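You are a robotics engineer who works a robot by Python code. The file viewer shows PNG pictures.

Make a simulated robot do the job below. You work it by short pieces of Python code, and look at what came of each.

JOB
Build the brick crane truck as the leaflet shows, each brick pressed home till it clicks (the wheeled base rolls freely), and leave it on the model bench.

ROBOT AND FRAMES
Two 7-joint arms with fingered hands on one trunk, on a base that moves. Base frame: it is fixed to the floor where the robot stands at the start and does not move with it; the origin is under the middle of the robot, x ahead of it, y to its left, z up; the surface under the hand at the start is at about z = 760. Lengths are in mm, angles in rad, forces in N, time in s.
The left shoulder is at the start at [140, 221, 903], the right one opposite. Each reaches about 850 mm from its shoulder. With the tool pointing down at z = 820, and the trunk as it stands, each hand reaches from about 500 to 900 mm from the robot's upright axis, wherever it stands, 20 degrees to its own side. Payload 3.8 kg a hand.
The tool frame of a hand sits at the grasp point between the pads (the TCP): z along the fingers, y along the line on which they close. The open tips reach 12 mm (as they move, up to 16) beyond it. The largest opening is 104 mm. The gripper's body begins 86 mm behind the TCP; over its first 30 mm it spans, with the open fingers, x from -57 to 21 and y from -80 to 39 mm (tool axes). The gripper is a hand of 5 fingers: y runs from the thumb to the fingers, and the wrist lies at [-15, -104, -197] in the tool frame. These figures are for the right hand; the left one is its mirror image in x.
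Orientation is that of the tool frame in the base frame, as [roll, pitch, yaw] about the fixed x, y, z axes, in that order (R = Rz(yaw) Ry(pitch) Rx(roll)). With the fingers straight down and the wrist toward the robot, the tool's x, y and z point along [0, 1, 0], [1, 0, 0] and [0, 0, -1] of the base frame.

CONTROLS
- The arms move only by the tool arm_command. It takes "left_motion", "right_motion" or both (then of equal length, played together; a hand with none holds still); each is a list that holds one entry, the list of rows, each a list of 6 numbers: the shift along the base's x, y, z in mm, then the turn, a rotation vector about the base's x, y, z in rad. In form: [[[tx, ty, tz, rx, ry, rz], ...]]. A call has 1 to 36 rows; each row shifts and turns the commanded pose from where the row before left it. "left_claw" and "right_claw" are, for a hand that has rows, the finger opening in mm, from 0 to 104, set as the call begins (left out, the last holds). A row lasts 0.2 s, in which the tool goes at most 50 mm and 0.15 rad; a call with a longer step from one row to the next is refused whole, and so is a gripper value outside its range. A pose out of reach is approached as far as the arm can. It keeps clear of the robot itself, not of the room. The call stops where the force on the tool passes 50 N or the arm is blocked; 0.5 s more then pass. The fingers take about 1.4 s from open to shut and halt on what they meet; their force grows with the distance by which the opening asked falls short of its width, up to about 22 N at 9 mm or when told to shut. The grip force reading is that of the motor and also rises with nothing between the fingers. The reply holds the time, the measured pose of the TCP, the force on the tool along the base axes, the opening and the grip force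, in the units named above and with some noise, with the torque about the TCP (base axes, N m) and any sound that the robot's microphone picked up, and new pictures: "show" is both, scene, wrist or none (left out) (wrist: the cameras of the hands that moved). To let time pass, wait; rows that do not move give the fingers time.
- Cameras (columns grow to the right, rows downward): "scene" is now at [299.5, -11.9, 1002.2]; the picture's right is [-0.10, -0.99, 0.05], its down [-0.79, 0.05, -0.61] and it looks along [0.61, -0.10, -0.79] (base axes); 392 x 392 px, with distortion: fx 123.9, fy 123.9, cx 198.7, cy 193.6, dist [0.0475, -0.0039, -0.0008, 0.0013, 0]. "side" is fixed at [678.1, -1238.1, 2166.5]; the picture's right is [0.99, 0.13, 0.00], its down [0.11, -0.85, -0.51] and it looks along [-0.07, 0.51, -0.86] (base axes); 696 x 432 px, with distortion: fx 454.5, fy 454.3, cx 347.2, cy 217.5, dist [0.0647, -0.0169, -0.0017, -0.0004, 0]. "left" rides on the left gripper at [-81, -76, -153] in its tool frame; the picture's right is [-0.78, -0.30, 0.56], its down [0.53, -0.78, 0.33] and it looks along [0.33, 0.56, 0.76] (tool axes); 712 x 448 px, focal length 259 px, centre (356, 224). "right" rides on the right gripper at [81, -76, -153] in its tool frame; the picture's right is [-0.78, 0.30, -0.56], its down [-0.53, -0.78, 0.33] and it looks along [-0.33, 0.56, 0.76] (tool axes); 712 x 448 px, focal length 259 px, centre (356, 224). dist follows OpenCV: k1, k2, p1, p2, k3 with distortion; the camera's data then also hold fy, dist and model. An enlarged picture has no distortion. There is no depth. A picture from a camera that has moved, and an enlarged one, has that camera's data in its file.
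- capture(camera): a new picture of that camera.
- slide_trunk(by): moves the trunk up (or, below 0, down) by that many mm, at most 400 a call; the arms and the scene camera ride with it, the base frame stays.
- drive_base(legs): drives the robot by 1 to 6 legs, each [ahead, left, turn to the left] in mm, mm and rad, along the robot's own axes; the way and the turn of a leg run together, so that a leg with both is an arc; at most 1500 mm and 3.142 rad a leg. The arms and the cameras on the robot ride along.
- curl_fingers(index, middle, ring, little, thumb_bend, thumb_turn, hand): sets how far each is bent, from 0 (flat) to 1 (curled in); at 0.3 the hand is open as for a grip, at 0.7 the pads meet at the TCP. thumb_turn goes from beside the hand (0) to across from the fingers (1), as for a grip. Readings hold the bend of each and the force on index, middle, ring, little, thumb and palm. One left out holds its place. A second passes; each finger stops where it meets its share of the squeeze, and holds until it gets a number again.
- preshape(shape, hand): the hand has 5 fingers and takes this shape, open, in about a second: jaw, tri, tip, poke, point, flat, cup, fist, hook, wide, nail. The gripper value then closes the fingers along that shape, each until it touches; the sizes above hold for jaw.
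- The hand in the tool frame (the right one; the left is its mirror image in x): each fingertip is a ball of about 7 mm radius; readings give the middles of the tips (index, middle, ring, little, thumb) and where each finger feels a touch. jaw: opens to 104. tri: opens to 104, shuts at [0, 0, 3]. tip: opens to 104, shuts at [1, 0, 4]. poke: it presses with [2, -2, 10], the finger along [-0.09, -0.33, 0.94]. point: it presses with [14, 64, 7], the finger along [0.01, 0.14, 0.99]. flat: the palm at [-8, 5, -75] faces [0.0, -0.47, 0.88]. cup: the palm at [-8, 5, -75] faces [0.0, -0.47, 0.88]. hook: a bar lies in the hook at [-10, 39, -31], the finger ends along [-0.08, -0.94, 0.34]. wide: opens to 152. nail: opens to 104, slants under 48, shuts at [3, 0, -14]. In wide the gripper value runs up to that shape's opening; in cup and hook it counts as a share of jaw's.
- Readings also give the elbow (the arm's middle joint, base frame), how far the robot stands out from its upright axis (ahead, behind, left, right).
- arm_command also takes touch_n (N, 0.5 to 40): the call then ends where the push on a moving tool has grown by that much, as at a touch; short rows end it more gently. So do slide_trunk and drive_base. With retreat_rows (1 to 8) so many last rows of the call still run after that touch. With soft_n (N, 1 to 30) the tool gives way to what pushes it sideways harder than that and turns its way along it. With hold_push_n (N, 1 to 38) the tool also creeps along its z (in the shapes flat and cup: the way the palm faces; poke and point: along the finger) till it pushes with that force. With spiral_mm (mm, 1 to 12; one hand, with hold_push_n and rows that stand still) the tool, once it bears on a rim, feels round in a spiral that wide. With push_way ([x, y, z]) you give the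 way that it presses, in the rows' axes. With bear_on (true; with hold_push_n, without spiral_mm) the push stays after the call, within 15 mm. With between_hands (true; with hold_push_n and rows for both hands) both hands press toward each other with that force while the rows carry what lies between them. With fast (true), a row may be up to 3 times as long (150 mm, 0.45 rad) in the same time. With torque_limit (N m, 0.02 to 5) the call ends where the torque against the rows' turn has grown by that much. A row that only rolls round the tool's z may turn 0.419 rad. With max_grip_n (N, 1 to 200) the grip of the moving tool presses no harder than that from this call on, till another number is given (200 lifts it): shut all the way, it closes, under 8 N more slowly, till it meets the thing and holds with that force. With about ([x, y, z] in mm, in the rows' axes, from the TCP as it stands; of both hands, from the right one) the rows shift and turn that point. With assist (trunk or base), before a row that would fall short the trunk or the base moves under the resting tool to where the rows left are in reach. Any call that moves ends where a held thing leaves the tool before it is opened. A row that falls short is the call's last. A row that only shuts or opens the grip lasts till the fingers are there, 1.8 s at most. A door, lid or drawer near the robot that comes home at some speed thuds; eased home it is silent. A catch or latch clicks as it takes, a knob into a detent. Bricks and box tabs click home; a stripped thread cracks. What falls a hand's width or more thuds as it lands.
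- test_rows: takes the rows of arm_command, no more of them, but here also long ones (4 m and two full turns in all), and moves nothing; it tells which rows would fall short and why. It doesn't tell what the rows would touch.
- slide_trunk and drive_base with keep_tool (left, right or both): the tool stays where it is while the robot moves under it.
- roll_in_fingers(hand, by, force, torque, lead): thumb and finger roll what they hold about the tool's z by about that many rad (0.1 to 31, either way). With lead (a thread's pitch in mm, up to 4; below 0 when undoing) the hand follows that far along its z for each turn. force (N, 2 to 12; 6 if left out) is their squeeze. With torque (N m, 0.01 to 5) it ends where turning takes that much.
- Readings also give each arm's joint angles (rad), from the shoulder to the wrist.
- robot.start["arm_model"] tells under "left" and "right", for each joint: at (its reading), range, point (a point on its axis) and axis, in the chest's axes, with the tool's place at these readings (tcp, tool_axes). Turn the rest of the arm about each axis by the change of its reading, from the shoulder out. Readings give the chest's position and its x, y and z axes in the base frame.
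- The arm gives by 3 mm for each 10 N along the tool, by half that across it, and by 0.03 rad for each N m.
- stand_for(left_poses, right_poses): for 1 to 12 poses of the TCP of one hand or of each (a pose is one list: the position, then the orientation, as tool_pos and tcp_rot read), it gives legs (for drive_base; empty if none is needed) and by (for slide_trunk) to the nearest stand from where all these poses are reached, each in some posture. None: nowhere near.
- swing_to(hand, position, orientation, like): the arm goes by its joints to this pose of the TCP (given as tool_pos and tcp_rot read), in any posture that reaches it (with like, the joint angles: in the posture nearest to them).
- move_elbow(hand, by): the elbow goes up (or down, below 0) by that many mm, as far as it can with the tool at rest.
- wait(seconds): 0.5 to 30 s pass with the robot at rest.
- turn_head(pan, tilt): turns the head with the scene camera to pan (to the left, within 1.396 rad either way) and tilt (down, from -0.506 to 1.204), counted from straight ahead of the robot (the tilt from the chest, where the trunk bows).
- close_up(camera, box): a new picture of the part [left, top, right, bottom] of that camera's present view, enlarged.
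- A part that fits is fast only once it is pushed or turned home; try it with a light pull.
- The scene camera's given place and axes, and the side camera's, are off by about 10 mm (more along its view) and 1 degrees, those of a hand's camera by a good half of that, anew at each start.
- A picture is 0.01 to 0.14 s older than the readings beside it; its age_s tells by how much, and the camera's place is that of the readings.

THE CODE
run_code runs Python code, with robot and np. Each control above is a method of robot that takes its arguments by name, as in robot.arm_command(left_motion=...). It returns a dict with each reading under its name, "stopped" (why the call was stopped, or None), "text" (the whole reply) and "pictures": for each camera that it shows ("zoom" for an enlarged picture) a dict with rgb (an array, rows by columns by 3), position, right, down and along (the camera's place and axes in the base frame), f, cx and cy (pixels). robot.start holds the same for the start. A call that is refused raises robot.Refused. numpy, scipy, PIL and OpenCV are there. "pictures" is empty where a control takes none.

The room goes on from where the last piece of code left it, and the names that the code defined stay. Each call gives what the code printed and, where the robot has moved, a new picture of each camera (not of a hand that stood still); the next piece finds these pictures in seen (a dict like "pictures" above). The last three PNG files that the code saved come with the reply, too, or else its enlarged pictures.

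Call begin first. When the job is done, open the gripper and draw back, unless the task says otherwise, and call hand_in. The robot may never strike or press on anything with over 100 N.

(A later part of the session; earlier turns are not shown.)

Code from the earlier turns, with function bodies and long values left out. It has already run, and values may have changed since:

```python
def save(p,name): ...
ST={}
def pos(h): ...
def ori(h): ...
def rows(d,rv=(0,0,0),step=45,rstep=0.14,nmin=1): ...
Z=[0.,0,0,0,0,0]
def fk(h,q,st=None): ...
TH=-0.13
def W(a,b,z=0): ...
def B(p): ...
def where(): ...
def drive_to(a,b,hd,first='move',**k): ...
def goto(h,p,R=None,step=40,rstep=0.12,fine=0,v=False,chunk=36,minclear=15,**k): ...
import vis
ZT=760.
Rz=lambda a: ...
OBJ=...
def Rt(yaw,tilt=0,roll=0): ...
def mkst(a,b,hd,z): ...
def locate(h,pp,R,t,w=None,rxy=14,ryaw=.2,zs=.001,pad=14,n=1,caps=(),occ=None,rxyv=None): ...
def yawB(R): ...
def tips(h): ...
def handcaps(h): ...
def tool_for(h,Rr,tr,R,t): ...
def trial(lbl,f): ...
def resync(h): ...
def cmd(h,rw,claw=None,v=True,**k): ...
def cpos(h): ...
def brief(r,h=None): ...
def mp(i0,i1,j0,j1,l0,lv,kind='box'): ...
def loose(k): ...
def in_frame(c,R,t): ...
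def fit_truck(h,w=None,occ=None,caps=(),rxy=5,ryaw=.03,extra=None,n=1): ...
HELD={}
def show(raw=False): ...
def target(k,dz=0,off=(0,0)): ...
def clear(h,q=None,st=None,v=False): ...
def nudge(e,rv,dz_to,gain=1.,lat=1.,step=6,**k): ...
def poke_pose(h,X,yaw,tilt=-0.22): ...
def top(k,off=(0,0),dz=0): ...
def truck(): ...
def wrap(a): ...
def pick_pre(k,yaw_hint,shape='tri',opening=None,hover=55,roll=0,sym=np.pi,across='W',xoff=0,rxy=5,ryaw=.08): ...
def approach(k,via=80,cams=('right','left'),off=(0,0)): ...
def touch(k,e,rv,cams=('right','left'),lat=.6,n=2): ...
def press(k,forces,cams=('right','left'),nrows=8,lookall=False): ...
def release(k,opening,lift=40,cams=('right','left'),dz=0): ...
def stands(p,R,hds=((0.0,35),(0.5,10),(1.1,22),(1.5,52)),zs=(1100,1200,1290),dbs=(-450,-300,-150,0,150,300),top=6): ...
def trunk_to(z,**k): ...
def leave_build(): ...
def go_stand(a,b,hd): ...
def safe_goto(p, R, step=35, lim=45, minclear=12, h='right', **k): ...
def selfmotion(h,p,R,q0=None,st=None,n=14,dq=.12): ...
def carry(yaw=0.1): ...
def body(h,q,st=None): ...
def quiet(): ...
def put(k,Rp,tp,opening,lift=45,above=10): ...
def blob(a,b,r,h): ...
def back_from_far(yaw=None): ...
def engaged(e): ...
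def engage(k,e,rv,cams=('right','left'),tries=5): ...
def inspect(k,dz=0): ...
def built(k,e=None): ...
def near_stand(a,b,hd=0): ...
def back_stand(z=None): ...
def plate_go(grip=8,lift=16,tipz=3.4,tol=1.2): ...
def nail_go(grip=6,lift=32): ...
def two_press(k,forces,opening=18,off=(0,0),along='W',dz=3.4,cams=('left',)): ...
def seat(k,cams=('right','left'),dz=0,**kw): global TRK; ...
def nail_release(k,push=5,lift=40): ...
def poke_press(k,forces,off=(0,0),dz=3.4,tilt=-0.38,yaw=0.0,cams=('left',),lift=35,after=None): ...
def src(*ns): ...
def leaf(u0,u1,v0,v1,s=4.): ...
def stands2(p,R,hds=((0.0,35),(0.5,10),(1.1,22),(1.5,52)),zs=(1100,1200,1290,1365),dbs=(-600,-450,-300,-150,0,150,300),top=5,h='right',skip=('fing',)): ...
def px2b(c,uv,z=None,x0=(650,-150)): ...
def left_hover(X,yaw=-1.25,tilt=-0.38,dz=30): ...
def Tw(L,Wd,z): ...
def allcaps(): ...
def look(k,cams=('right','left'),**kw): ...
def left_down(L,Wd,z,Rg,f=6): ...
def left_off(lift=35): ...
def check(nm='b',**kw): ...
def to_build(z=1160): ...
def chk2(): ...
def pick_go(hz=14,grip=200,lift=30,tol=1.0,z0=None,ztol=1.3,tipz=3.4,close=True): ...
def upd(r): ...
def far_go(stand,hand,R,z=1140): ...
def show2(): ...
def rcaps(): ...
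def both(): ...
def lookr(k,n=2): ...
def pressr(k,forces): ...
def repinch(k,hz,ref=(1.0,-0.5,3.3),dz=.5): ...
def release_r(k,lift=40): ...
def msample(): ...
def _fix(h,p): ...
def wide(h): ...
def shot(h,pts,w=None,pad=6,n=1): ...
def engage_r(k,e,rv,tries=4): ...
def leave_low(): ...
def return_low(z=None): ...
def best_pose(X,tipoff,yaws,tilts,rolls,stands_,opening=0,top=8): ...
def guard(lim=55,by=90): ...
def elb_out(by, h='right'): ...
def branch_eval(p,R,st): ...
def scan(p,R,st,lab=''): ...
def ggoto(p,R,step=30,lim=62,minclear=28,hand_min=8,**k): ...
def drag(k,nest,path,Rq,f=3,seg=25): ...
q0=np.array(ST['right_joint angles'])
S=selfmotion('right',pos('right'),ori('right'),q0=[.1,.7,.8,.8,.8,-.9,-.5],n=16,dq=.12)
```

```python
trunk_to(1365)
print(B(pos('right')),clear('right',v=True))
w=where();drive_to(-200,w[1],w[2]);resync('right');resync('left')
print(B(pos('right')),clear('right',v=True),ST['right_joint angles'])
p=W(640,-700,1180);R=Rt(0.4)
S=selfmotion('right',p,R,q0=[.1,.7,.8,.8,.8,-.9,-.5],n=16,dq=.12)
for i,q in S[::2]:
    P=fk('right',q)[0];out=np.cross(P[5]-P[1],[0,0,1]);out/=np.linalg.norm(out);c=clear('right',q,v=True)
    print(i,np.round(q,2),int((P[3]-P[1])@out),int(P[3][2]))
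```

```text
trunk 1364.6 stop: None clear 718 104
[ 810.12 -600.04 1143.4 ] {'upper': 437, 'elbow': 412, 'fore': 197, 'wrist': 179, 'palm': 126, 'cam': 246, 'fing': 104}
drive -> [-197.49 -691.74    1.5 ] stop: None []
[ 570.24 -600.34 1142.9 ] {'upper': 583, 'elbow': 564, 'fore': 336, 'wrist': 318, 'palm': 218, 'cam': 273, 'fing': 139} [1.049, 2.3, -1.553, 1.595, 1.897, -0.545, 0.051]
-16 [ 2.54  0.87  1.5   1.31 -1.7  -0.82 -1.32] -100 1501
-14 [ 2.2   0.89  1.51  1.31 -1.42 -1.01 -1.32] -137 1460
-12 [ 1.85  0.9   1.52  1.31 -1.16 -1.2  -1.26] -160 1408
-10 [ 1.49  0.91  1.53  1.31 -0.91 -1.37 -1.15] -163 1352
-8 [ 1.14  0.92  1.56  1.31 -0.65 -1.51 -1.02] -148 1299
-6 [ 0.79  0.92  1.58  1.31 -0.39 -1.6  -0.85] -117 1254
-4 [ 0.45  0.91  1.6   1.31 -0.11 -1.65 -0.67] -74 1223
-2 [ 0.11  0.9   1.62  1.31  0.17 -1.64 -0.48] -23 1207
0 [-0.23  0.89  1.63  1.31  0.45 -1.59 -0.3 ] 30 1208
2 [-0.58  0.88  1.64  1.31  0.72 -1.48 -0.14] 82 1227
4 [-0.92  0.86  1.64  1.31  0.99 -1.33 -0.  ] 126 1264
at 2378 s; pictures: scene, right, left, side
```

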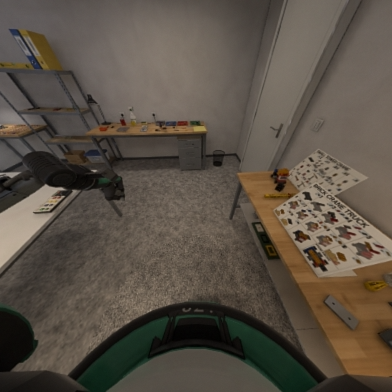

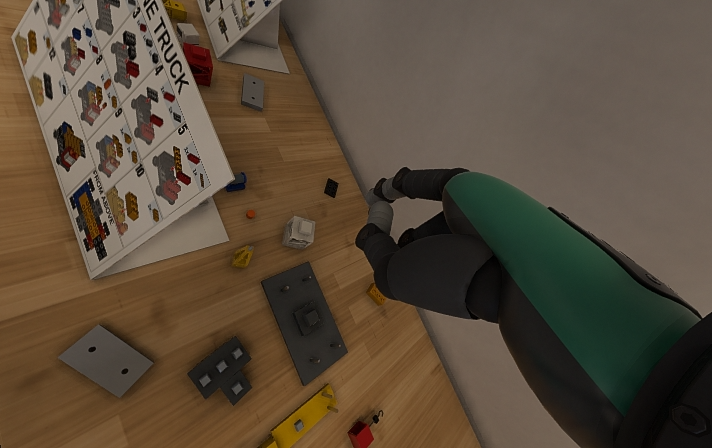

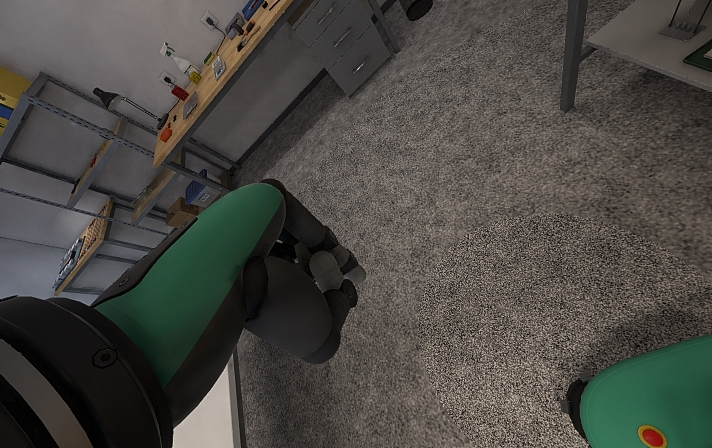

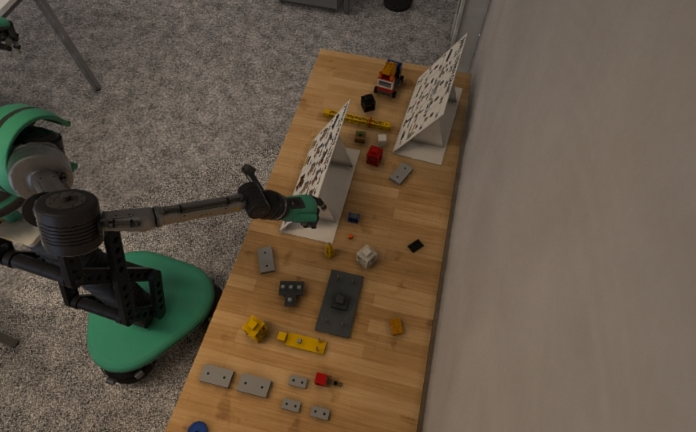

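```python
goto('right',W(600,-700,1190),Rt(0.5),step=30,chunk=3,v=True)
p=W(640,-700,1180);R=Rt(0.4)
try:
    r=upd(robot.swing_to(hand='right',position=[float(x) for x in p],orientation=[float(x) for x in R.as_euler('xyz')],like=[-0.23,0.89,1.63,1.31,0.45,-1.59,-0.3]))
    resync('right');brief(r,'right')
except robot.Refused as e: print('refused',e)
print(B(pos('right')),ST['right_joint angles'],B(ST['right_elbow']))
```

```text
right at [ 597.65 -698.92 1192.6 ] err 3.67 0.0063 clear 255 q [1.094, 2.445, -1.55, 1.497, 1.965, -0.667, 0.003]
right t 2386.1 B [ 639.25 -698.53 1179.4 ] F [0.0, -0.5, -0.2] M [0.04, -0.01, 0.01] open 96.3 ff [0.1, 0.0, 0.0, 0.0, 0.0, 0.0] stop: 
[ 639.25 -698.53 1179.4 ] [-0.187, 0.902, 1.63, 1.295, 0.414, -1.59, -0.321] [ 265.67 -747.67 1210.6 ]
at 2386 s; pictures: scene, right, side
```

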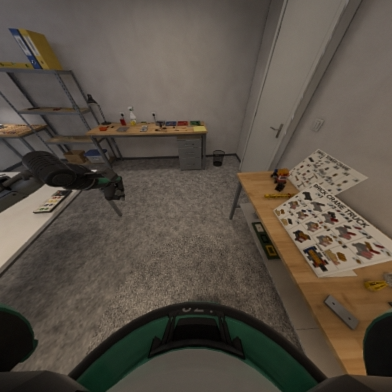

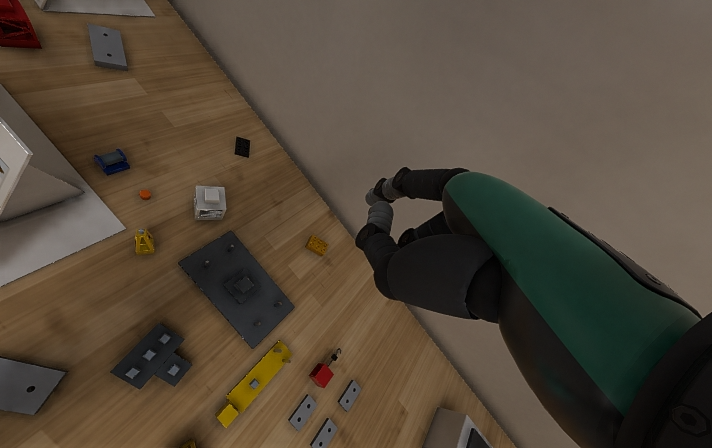

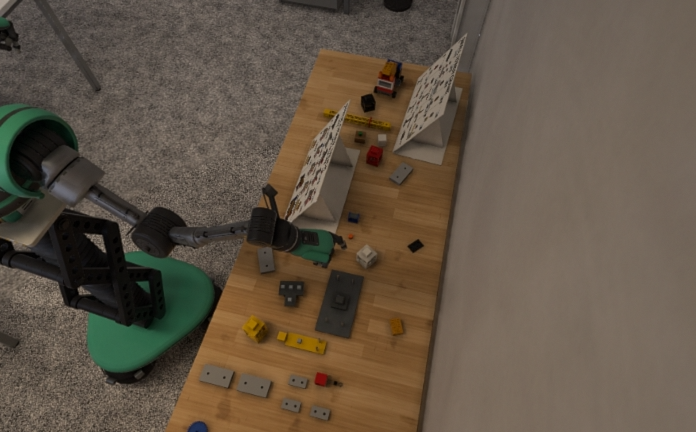

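```python
goto('right',W(570,-640,1160),Rt(0.75),step=30,chunk=3,v=True)
w=where();drive_to(43,-690,1.5);resync('right');resync('left')
print(B(pos('right')),clear('right',v=True),ST['right_joint angles'],B(ST['right_elbow']))
elb_out(90)
trunk_to(1188)
print(B(pos('right')),clear('right',v=True),ST['right_joint angles'],B(ST['right_elbow']))
```

```text
right at [ 569.84 -641.24 1160.1 ] err 1.26 0.0086 clear 177 q [-0.175, 0.726, 1.541, 1.566, 0.62, -1.71, -0.482]
drive -> [  38.01 -690.3     1.5 ] stop: None []
[ 812.51 -643.   1158.9 ] {'upper': 271, 'elbow': 246, 'fore': 191, 'wrist': 173, 'palm': 123, 'cam': 242, 'fing': 101} [-0.175, 0.726, 1.539, 1.564, 0.62, -1.71, -0.478] [ 475.96 -745.49 1170.4 ]
None [-0.993, 0.745, 1.536, 1.564, 1.222, -1.276, -0.155] [ 468.65 -879.37 1261.9 ] 102
trunk 1184.5 stop: None clear 633 102
[ 810.67 -644.35  984.4 ] {'upper': 144, 'elbow': 119, 'fore': 152, 'wrist': 175, 'palm': 125, 'cam': 214, 'fing': 102} [-0.593, 0.712, 1.614, 1.562, 1.026, -1.503, -0.309] [ 468.33 -814.46 1025.3 ]
at 2395 s; pictures: scene, right, left, side
```

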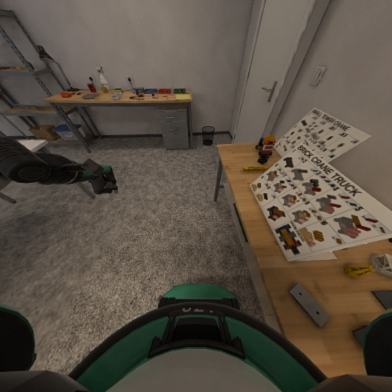

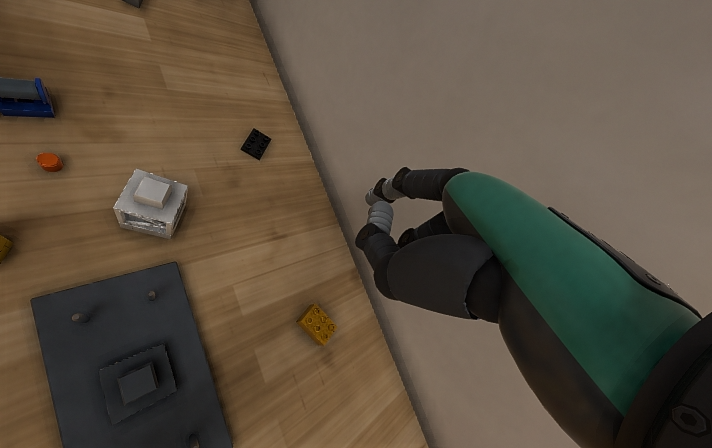

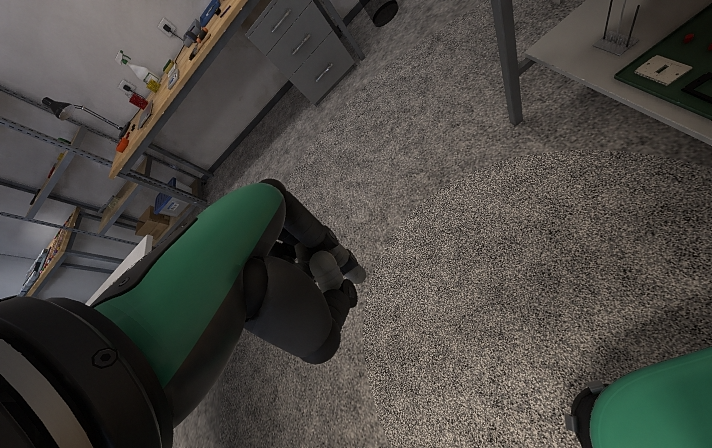

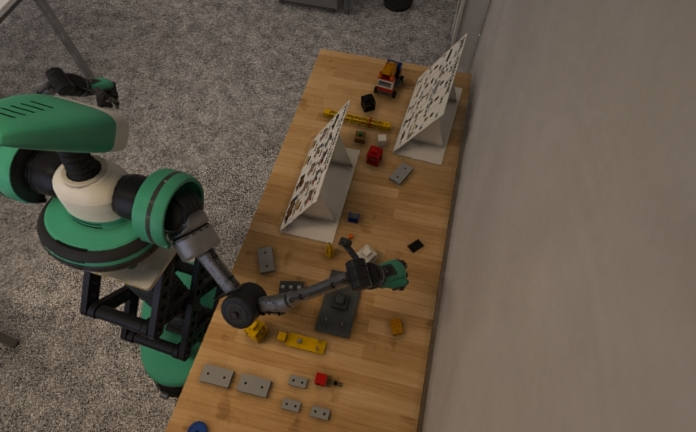

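```python
Rq=Rt(0.8)
ggoto(W(835,-520,900),Rq,step=30)
R,t,c,sc,info=locate('right',*OBJ['blkp23'],rxy=8,ryaw=.05,zs=.7);print(B(t),yawB(R),sc,info);OBJ['blkp23']=(loose('blkp23'),R,t)
drag('blkp23',8,[(-12,-110),(10,-90)],Rq)
```

```text
at [ 834.   -518.86  899.1 ] {'upper': 143, 'elbow': 118, 'fore': 151, 'wrist': 145, 'palm': 99, 'cam': 147, 'fing': 78} [-0.401, 0.838, 1.189, 1.36, 0.962, -1.234, -0.23] [ 492. -763. 1022.]
[ 872.96 -396.8   760.84] -2.2773420544828733 0.7 [(288, 0.83)]
at [ 833.34 -459.04  796.7 ] {'upper': 124, 'elbow': 99, 'fore': 122, 'wrist': 104, 'palm': 53, 'cam': 86, 'fing': 21} [-0.19, 0.836, 0.845, 1.134, 0.897, -0.967, -0.222] [ 494. -721. 1004.]
[ 873.82 -398.12  761.  ] [(285, 0.86)]
at [ 835.48 -460.78  782.5 ] {'upper': 121, 'elbow': 96, 'fore': 107, 'wrist': 89, 'palm': 44, 'cam': 71, 'fing': 22} [-0.171, 0.829, 0.822, 1.094, 0.895, -0.934, -0.236] [ 489. -714.  998.]
right t 2408.4 B [ 835.77 -459.13  772.  ] F [-0.7, -0.1, 1.5] M [0.05, -0.03, 0.0] open 0.0 ff [2.1, 0.0, 0.1, 0.1, 0.0, 0.0] stop: stopped in row 10 (right hand): the force on the tool changed by as much as was asked; the commanded pose now lies on the row's line, as far along as the tool got
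right t 2409.7 B [ 835.4  -459.38  771.4 ] F [0.4, -0.5, 3.7] M [0.17, -0.16, -0.03] open 96.2 ff [4.9, 0.0, 0.1, 0.1, 0.1, 0.0] stop: 
tip off [ 1.36 -1.8  -3.59]
   [ 832. -482.  771.] [0.7, 1.8, 4.2] 90
   [ 831. -503.  770.] [-0.3, 1.9, 4.3] 92
   [ 828. -524.  772.] [0.1, 0.3, 2.7] 87
   [ 826. -547.  771.] [1.5, 1.5, 3.3] 84
   [ 822. -570.  771.] [1.7, 0.3, 2.1] 82
   [ 825. -592.  771.] [-0.4, 1.5, 3.6] 84
   [ 829. -614.  771.] [1.5, 0.9, 3.0] 86
   [ 831. -636.  772.] [0.6, 0.4, 2.1] 88
   [ 832. -659.  771.] [-0.4, 1.1, 2.5] 90
at [ 835.6  -659.14  826.8 ] {'upper': 129, 'elbow': 104, 'fore': 137, 'wrist': 134, 'palm': 100, 'cam': 118, 'fing': 78} [-0.592, 0.641, 1.353, 1.253, 1.154, -1.11, -0.567] [ 452. -816. 1009.]
blkp23 [ 872.22 -599.44  761.09] -0.7568725024680694 0.69 [(287, 0.97)]
at 2428 s; pictures: scene, right, side, a.png
```

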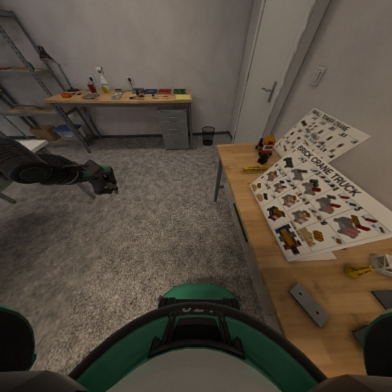

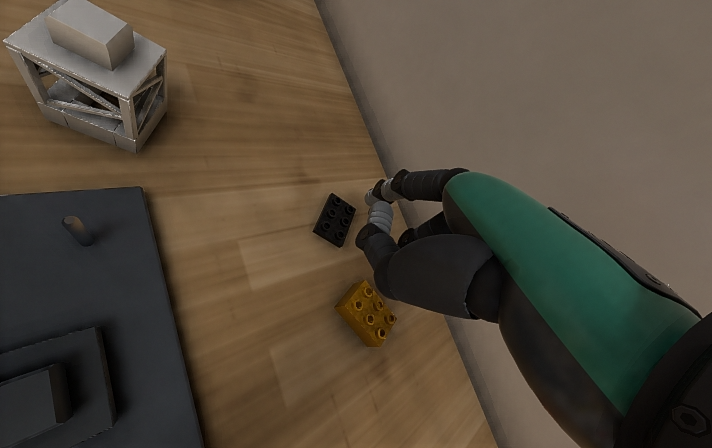

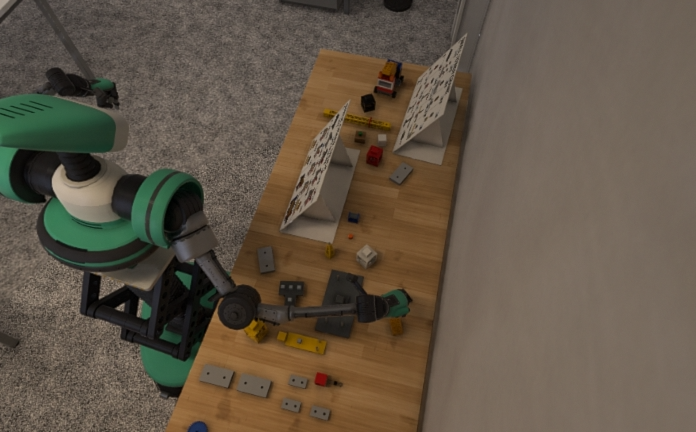

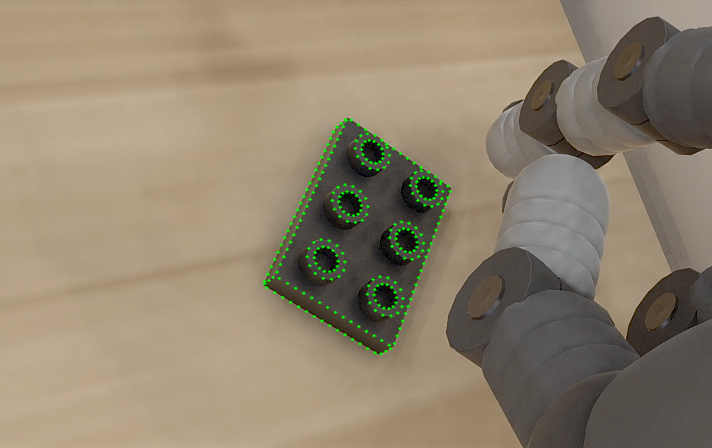

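```python
def twirl(k,nest,y0,dy,f=3.5,shift=(0,0)):
    pp,R,t=OBJ[k];zt=pp[0]['lv']*6.4;Rq=Rt(y0)
    Xn=t+R.apply([nest,0,0])+[0,0,zt+7.5]
    tip=np.array(ST['right_fingertips'][0])
    ggoto(Xn-Rq.apply(tip)+[0,0,50],Rq,step=20)
    ggoto(Xn-Rq.apply(tip)+[0,0,22],Rq,step=20)
    cmd('right',[Z]*2,v=False)
    R1,t1,c,sc,info=locate('right',pp,R,t,rxy=4,ryaw=.03,zs=.7);Xn=Xn+(t1-t);print(B(t1),info)
    ggoto(Xn-Rq.apply(np.array(ST['right_fingertips'][0]))+[0,0,7],Rq,step=10)
    r=cmd('right',rows([0,0,-14],step=1.5),touch_n=2)
    r=cmd('right',[Z]*5,hold_push_n=f,push_way=[0,0,-1]);print('tip off',B(tips('right')[0]-Xn))
    n=int(np.ceil(abs(dy)/.3));D=W(shift[0],shift[1],0)
    for i in range(n):
        v=pos('right')-tips('right')[0];rw=[]
        for j in range(5):
            a=dy/n/5;v2=Rz(a).apply(v);rw.append([float(x) for x in np.r_[v2-v+D/n/5,0,0,a]]);v=v2
        r=cmd('right',rw,hold_push_n=f,push_way=[0,0,-1],v=False)
        c=clear('right',v=True);m=min(c['upper'],c['elbow'],c['fore']);print('  ',B(tips('right')[0]).round(0),r['right_wrist_force'],m)
        if r['stopped']: brief(r,'right');raise RuntimeError('stopped')
        if m<45: elb_out(100)
    cmd('right',[Z]*4,hold_push_n=1,push_way=[0,0,-1],v=False);Xe=tips('right')[0].copy()
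    cmd('right',rows([0,0,20],step=5),v=False);ggoto(pos('right')+[0,0,35],None);cmd('right',[Z]*2,v=False)
    Rn=Rz(dy*.9)*R1;tn=np.r_[(Xe-Rn.apply([nest,0,0]))[:2],ZT]
    R,t,c,sc,info=locate('right',pp,Rn,tn,rxy=10,ryaw=.6,zs=.7,pad=24)
    OBJ[k]=(pp,R,t);print(k,B(t),wrap(yawB(R)+np.pi/2),sc,info);save(vis.draw(c,[OBJ[k]],g=.5),'a.png')
twirl('blkp23',8,-0.3,1.15,shift=(-15,0))
```

```text
None [-1.012, 0.787, 1.044, 1.616, 0.653, -1.068, 1.148] [ 475.61 -849.31 1085.  ] 91
at [ 802.5  -601.14  825.1 ] {'upper': 172, 'elbow': 147, 'fore': 145, 'wrist': 127, 'palm': 91, 'cam': 114, 'fing': 76} [-0.819, 0.787, 0.993, 1.623, 0.506, -1.309, 1.307] [ 477. -826. 1053.]
at [ 803.   -601.88  797.  ] {'upper': 164, 'elbow': 139, 'fore': 122, 'wrist': 104, 'palm': 73, 'cam': 86, 'fing': 65} [-0.782, 0.782, 0.915, 1.576, 0.464, -1.251, 1.339] [ 473. -821. 1046.]
[ 871.04 -600.26  760.78] [(266, 0.95)]
at [ 801.8  -601.94  780.5 ] {'upper': 159, 'elbow': 134, 'fore': 107, 'wrist': 89, 'palm': 67, 'cam': 72, 'fing': 61} [-0.756, 0.777, 0.88, 1.541, 0.461, -1.223, 1.347] [ 476. -819. 1041.]
right t 2441.2 B [ 801.94 -602.22  773.2 ] F [0.4, 0.5, 1.5] M [-0.02, -0.07, 0.0] open 0.1 ff [1.4, 0.1, 0.1, 0.0, 0.0, 0.0] stop: stopped in row 9 (right hand): the force on the tool changed by as much as was asked; the commanded pose now lies on the row's line, as far along as the tool got
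right t 2442.7 B [ 801.94 -600.71  771.5 ] F [0.7, 0.6, 3.4] M [-0.01, -0.17, 0.01] open 96.1 ff [3.3, 0.1, 0.0, 0.1, 0.1, 0.0] stop: 
tip off [ 0.79 -0.38 -1.83]
   [ 862. -608.  772.] [0.6, 0.9, 2.6] 96
   [ 858. -607.  771.] [0.6, 0.5, 3.8] 97
   [ 855. -607.  772.] [1.0, 0.0, 3.1] 97
   [ 851. -608.  771.] [1.3, -1.3, 4.6] 97
at [ 818.21 -663.43  827.6 ] {'upper': 164, 'elbow': 139, 'fore': 153, 'wrist': 135, 'palm': 112, 'cam': 119, 'fing': 92} [-0.838, 0.649, 1.276, 1.312, 1.391, -0.986, -0.548] [ 449. -853. 1045.]
blkp23 [ 852.45 -604.1   760.92] 0.4488872278075857 0.28 [(267, 0.36)]
at 2453 s; pictures: scene, right, side, a.png
```

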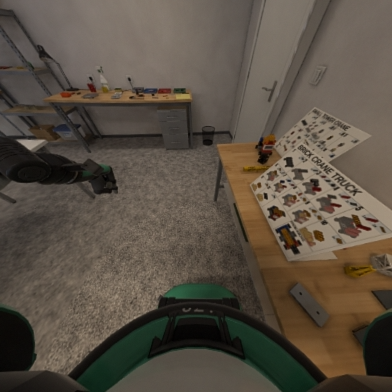

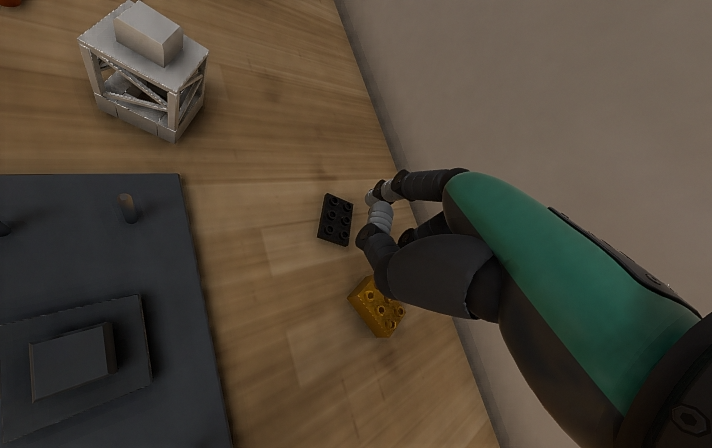

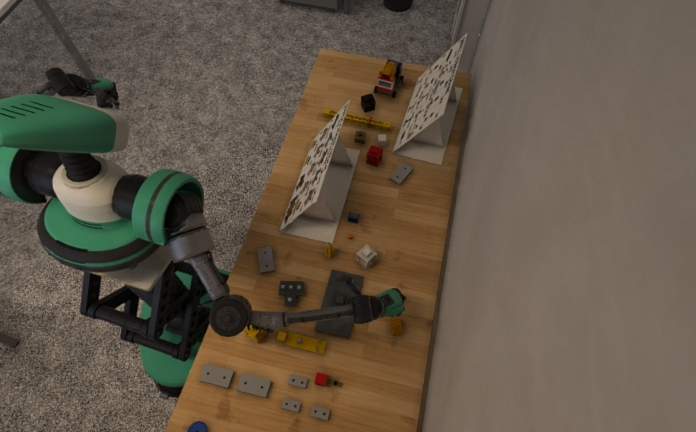

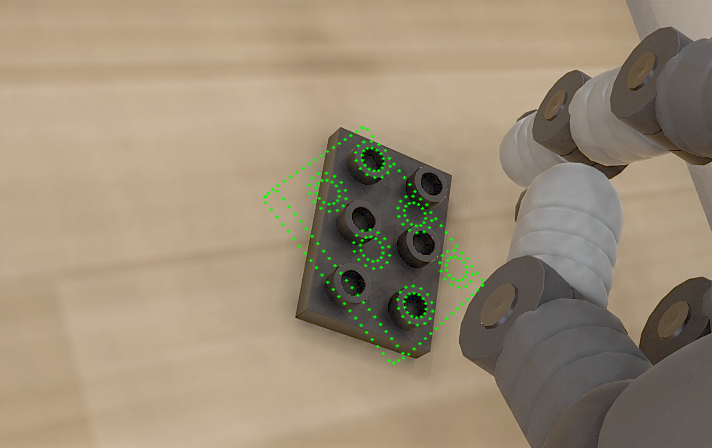

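```python
k='blkp23';pp=loose(k);best=None
for y0 in (-2.3,-2.0,-1.7):
    R,t,c,sc,info=locate('right',pp,Rz(TH+y0),W(855,-601,ZT),rxy=8,ryaw=.2,zs=.7,pad=20)
    print(y0,B(t),yawB(R),sc,info)
    if best is None or info[0][1]>best[0]: best=(info[0][1],R,t,c)
sc,R,t,c=best;OBJ[k]=(pp,R,t);yw=wrap(yawB(R)+np.pi/2);print(yw)
ggoto(pos('right')+[0,0,15],None)
upd(robot.preshape(shape='nail',hand='right'));cmd('right',[Z],claw=44,max_grip_n=200,v=False)
ggoto(t+[0,0,75],Rt(yw),step=20)
pick_pre(k,yw,'nail',hover=50)
```

```text
-2.3 [ 852.6  -604.01  760.7 ] -2.0501990174073548 0.37 [(289, 0.98)]
-2.0 [ 852.58 -604.03  760.76] -2.0508152576186167 0.7 [(289, 0.97)]
-1.7 [ 851.72 -607.57  760.75] -1.5860611844707808 0.23 [(285, 0.41)]
-0.4794026906124582
at [ 817.45 -663.03  844.1 ] {'upper': 169, 'elbow': 144, 'fore': 169, 'wrist': 151, 'palm': 113, 'cam': 135, 'fing': 92} [-0.862, 0.651, 1.309, 1.339, 1.393, -1.014, -0.527] [ 452. -855. 1054.]
at [ 852.47 -604.59  836.2 ] {'upper': 150, 'elbow': 125, 'fore': 158, 'wrist': 144, 'palm': 100, 'cam': 122, 'fing': 74} [-0.511, 0.862, 0.967, 1.353, 0.374, -1.415, 1.246] [ 493. -771. 1030.]
right at [ 852.85 -603.64  816.5 ] err 0.75 0.0071 clear 75 q [-0.511, 0.859, 0.92, 1.326, 0.372, -1.361, 1.276]
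blkp23 [ 851.98 -601.94  760.3 ] yaw -0.478 0.72 [(291, 0.99)] {'upper': 148, 'elbow': 123, 'fore': 142, 'wrist': 124, 'palm': 102, 'cam': 107, 'fing': 75}
at 2465 s; pictures: scene, right, side, a.png
```

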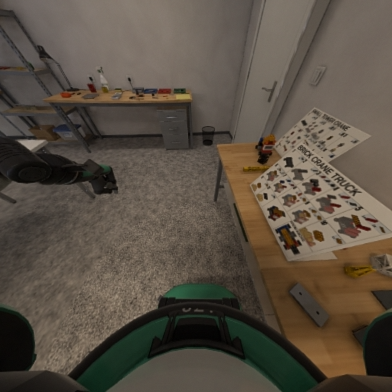

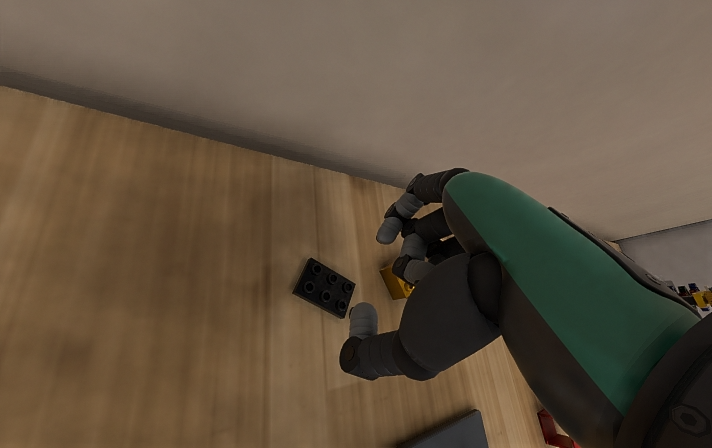

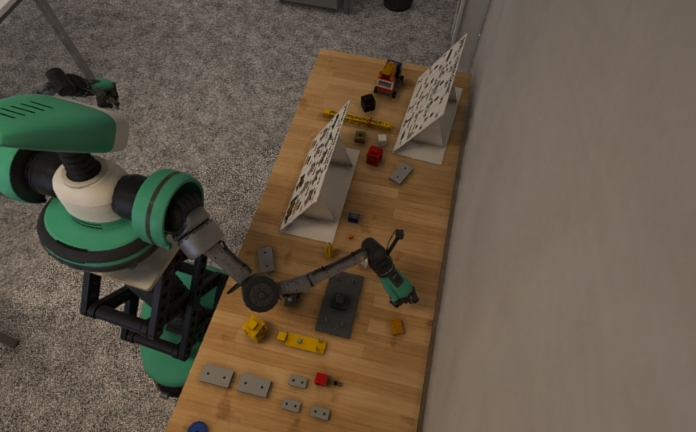

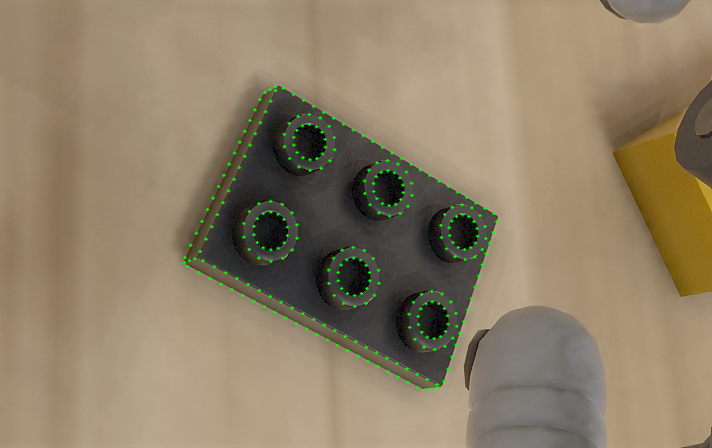

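```python
HELD['hz']=3
nail_go(lift=16)
chk2()
```

```text
at grasp: off [-0.83 -0.53  1.21] [(253, 0.86)] 50
right t 2469.6 B [ 851.89 -602.45  753.4 ] F [-0.1, -0.7, 2.0] M [0.0, -0.02, 0.0] open 43.7 ff [1.8, 0.0, 0.1, 0.1, 0.9, 0.1] stop: 
right t 2471.8 B [ 850.58 -604.03  753.  ] F [-0.4, -0.9, 3.3] M [0.0, 0.02, -0.04] open 26.6 ff [6.4, 0.0, 0.0, 0.0, 6.5, 0.0] stop: 
right t 2472.7 B [ 851.93 -602.75  767.  ] F [-0.3, -0.1, 0.0] M [-0.01, -0.02, -0.01] open 26.2 ff [4.7, 0.0, 0.0, 0.0, 4.7, 0.0] stop: 
inhand sc 0.49 [(222, 0.9)] t_rel [ 1.13 -2.13 -6.21] tilt(world) [0.02 0.08] yaw -2.061 sd [0.15 0.5  0.55 0.01 0.01 0.01]
inhand sc 0.54 [(222, 0.9)] t_rel [ 1.01 -2.03 -6.06] tilt(world) [0.02 0.08] yaw -2.062 sd [0.15 0.48 0.54 0.01 0.01 0.01]
   rel rot [-3.13  0.09  0.03] [1.6, 19.8, -14.3] [1.4, -21.9, -14.8] 6.1 26.2
at 2473 s; pictures: scene, right, side, b.png
```

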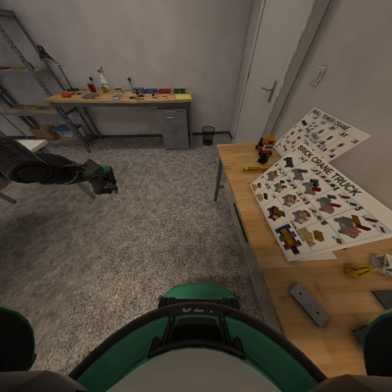

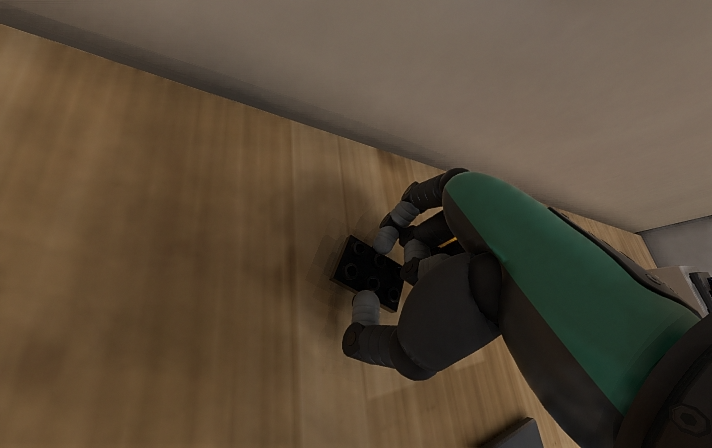

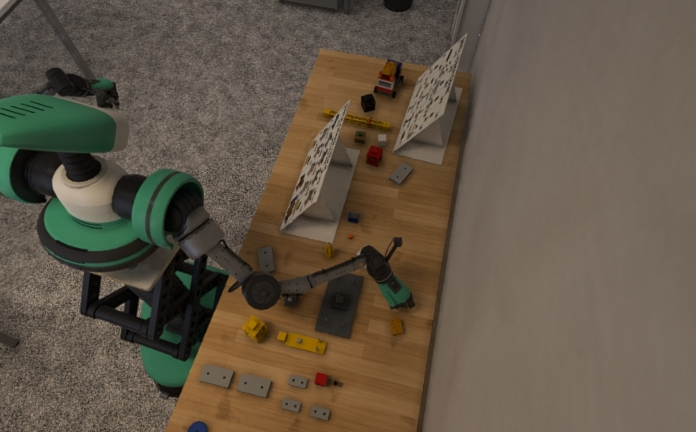

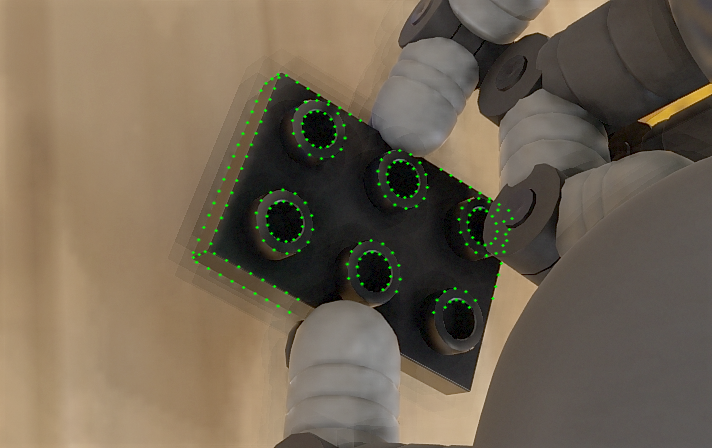

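```python
goto('right',pos('right')+[0,0,4],Rt(0.427),step=10,rstep=.13)
chk2();print(clear('right',v=True),ST['right_joint angles'])
R,t,c,sc,info=locate('right',*OBJ['y23d'],rxy=6,ryaw=.05,zs=.7,caps=handcaps('right'));print(B(t),wrap(yawB(R)+np.pi/2),sc,info)
save(vis.draw(c,[(loose('y23d'),R,t)],g=.5),'a.png')
```

```text
inhand sc 0.5 [(225, 0.88)] t_rel [ 0.98 -1.75 -6.04] tilt(world) [-0.06  0.1 ] yaw -1.15 sd [0.45 0.25 0.55 0.01 0.01 0.01]
   rel rot [-3.13  0.11  0.03] [1.6, 19.8, -14.3] [1.4, -21.9, -14.8] 6.0 26.2
{'upper': 159, 'elbow': 134, 'fore': 95, 'wrist': 77, 'palm': 90, 'cam': 60, 'fing': 68} [-0.716, 0.799, 0.958, 1.215, 0.984, -0.75, 0.201]
[ 864.47 -692.55  760.58] 0.42731729969444965 0 []
at 2475 s; pictures: scene, right, side, b.png, a.png
```

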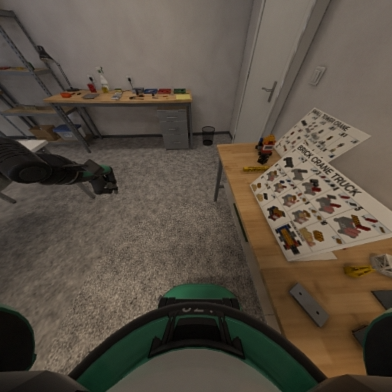

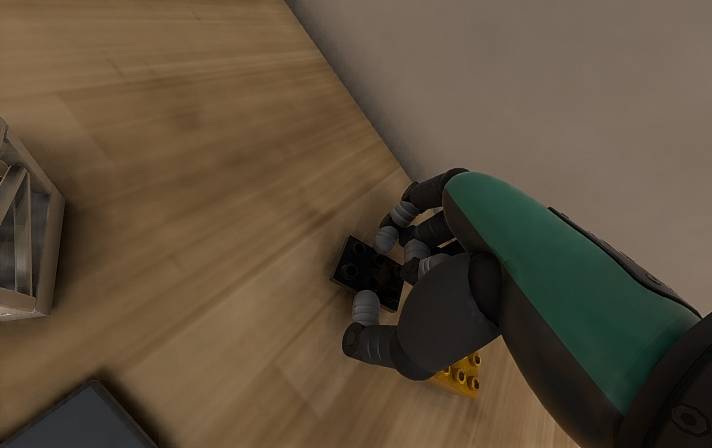

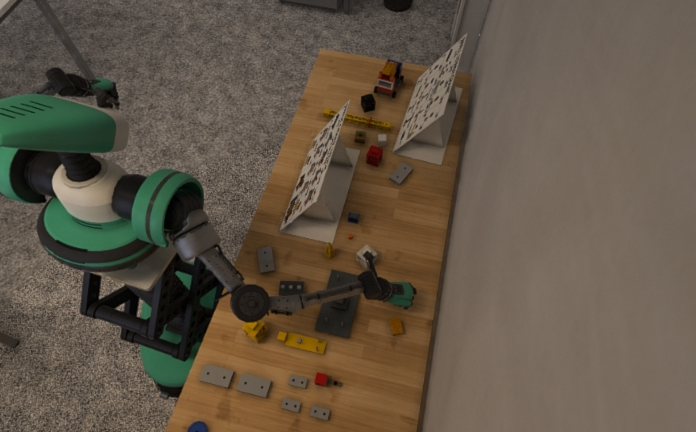

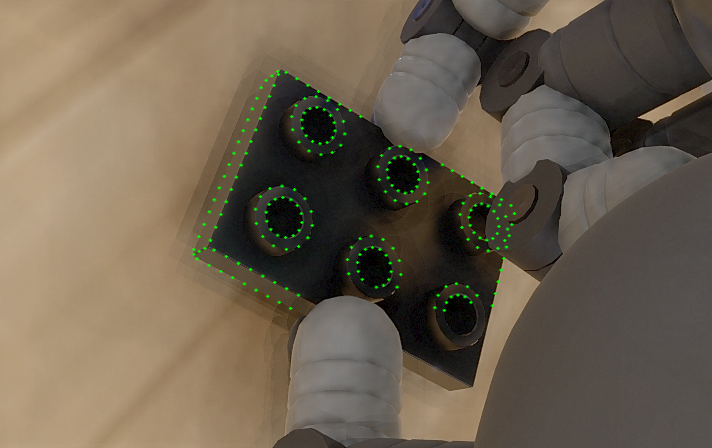

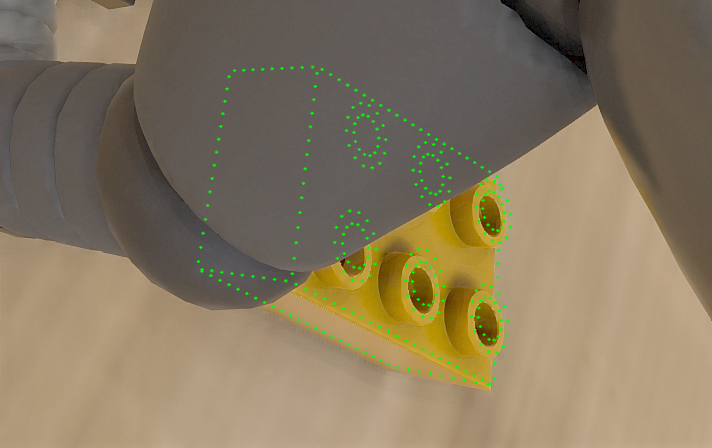

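```python
pp,Rb,tb=OBJ['y23d'];Rp0=ori('right')*HELD['R'];print(yawB(Rp0),yawB(Rb))
ux=Rt(0.427).apply([1,0,0])
Rp=Rz(TH+yawB(Rb));tp=np.r_[(tb-8*ux)[:2],ZT+22.6]
goto('right',pos('right')+[0,0,20],None,step=10)
p,Rg=tool_for('right',HELD['R'],HELD['t'],Rp,tp)
goto('right',p+[0,0,12],Rg,step=20)
cmd('right',[Z],v=False)
chk2()
c=shot('right',Rb.apply(vis.corners(pp))+tb,pad=20);save(vis.draw(c,[OBJ['y23d']],g=.5),'a.png')
```

```text
-1.1495319794833625 -1.143479027100447
inhand sc 0.57 [(223, 0.9)] t_rel [ 0.75 -2.4  -5.82] tilt(world) [0.   0.03] yaw -1.133 sd [0.4  0.2  0.57 0.01 0.01 0.01]
   rel rot [3.14 0.13 0.02] [1.6, 19.8, -14.3] [1.4, -21.9, -14.8] 6.2 26.3
at 2478 s; pictures: scene, right, side, b.png, a.png
```

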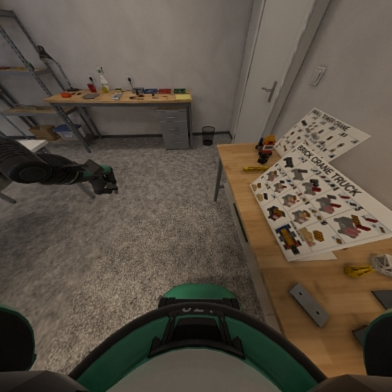

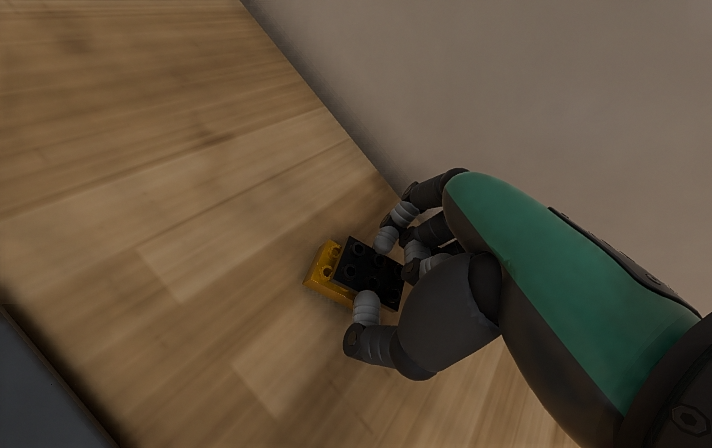

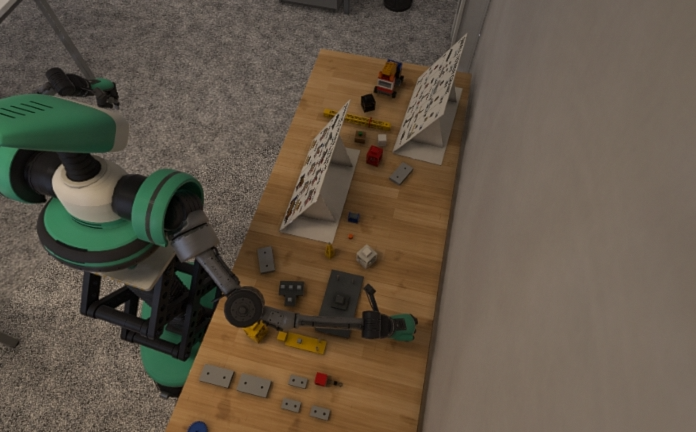

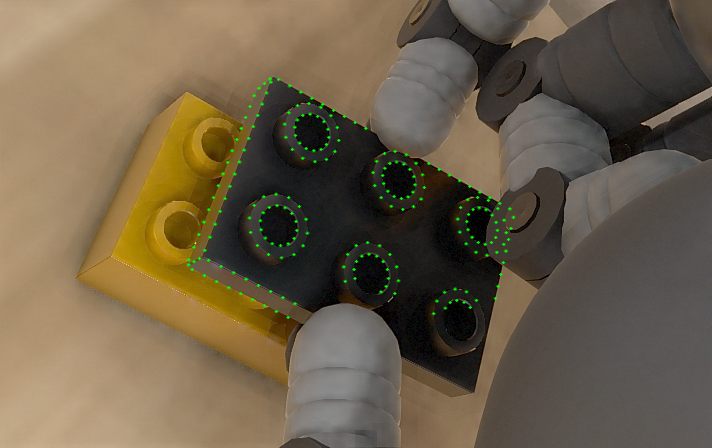

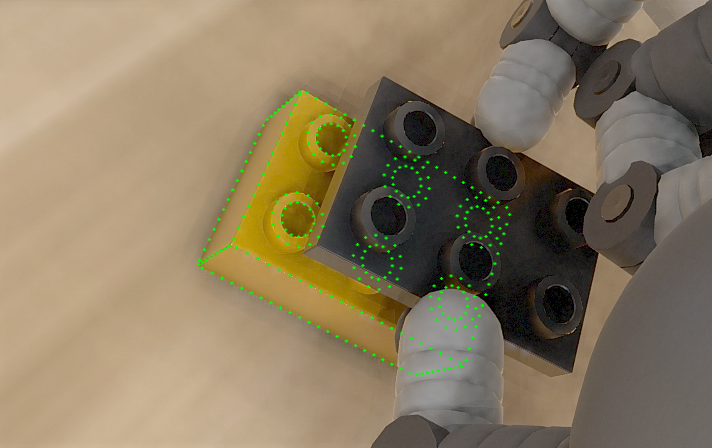

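```python
put('blkp23',Rp,tp,46,lift=40,above=7)
cmd('right',[Z]*2,v=False)
R,t,c,sc,info=locate('right',loose('blkp23'),Rp,tp,rxy=5,ryaw=.08,zs=1.5,caps=handcaps('right'));print(B(t),yawB(R),sc,info, Rb.inv().apply(t-tb))
OBJ['blkp23']=(loose('blkp23'),R,t);save(vis.draw(c,[OBJ['blkp23'],OBJ['y23d']],g=.5),'a.png')
```

```text
right t 2480.1 B [ 869.8  -699.35  777.6 ] F [-0.2, -0.5, 0.4] M [0.0, -0.02, -0.01] open 26.5 ff [6.6, 0.0, 0.0, 0.0, 6.2, 0.0] stop: stopped in row 6 (right hand): the force on the tool changed by as much as was asked; the commanded pose now lies on the row's line, as far along as the tool got
[ 868.76 -699.79  783.21] -1.1332593512619984 0.71 [(252, 0.98)] [ 8.37  0.9  22.63]
at 2484 s; pictures: scene, right, side, a.png
```

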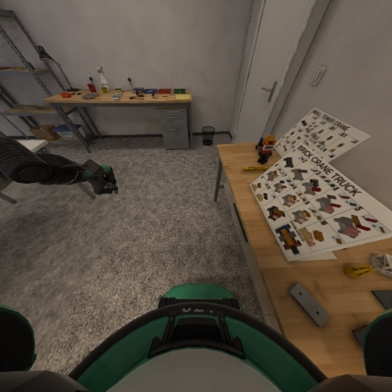

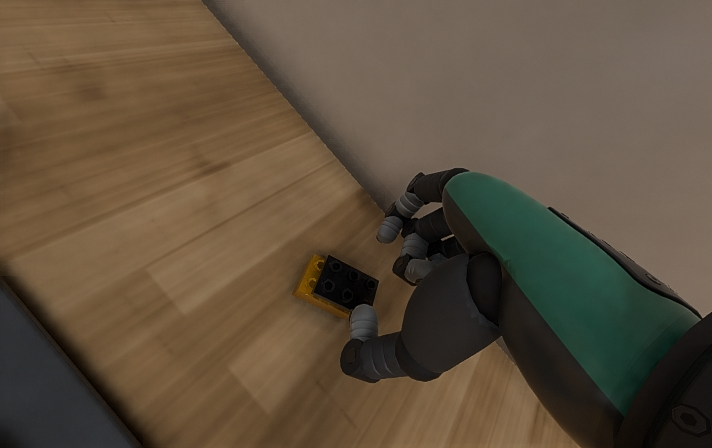

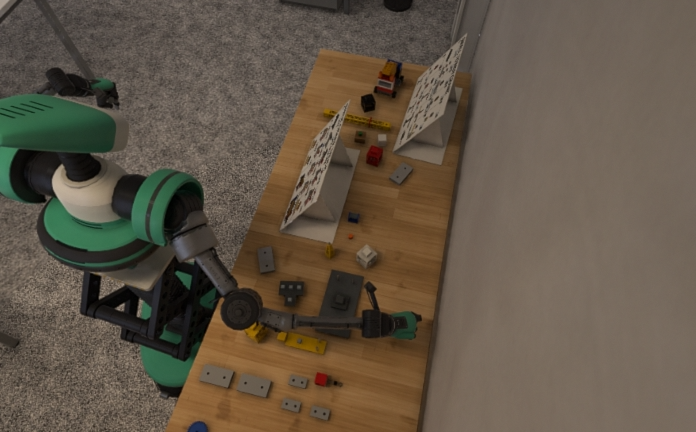

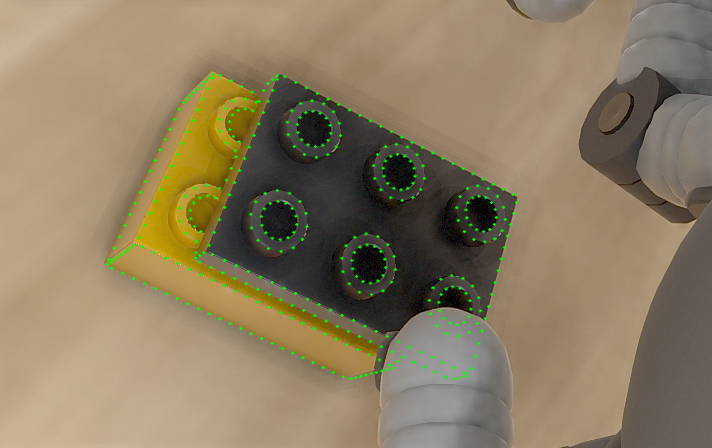

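```python
goto('right',pos('right')+[0,0,25],None,step=15)
pick_pre('blkp23',0.43,'tri',opening=48,hover=45,xoff=-2)
pick_go(hz=3,z0=ZT+22.6,ztol=.7,tipz=3.1,close=False)
print(ST['right_fingertips'],HELD['t'])
```

```text
right at [ 869.19 -699.32  834.4 ] err 0.67 0.0082 clear 51 q [-0.876, 0.724, 1.272, 1.196, 1.201, -0.881, -0.115]
blkp23 [ 869.11 -700.43  783.36] yaw 0.438 0.67 [(269, 1.0)] {'upper': 180, 'elbow': 155, 'fore': 154, 'wrist': 136, 'palm': 72, 'cam': 126, 'fing': 51}
at grasp: off [ 0.52  0.43 -0.36] [(275, 0.96)] 52
[[8.1, 30.6, 4.0], [-8.8, 30.8, 4.0], [-25.5, -6.8, -54.8], [-36.2, -8.0, -61.9], [-0.7, -32.2, 3.5]] [-1.48  0.43  5.74]
at 2492 s; pictures: scene, right, side, a.png
```

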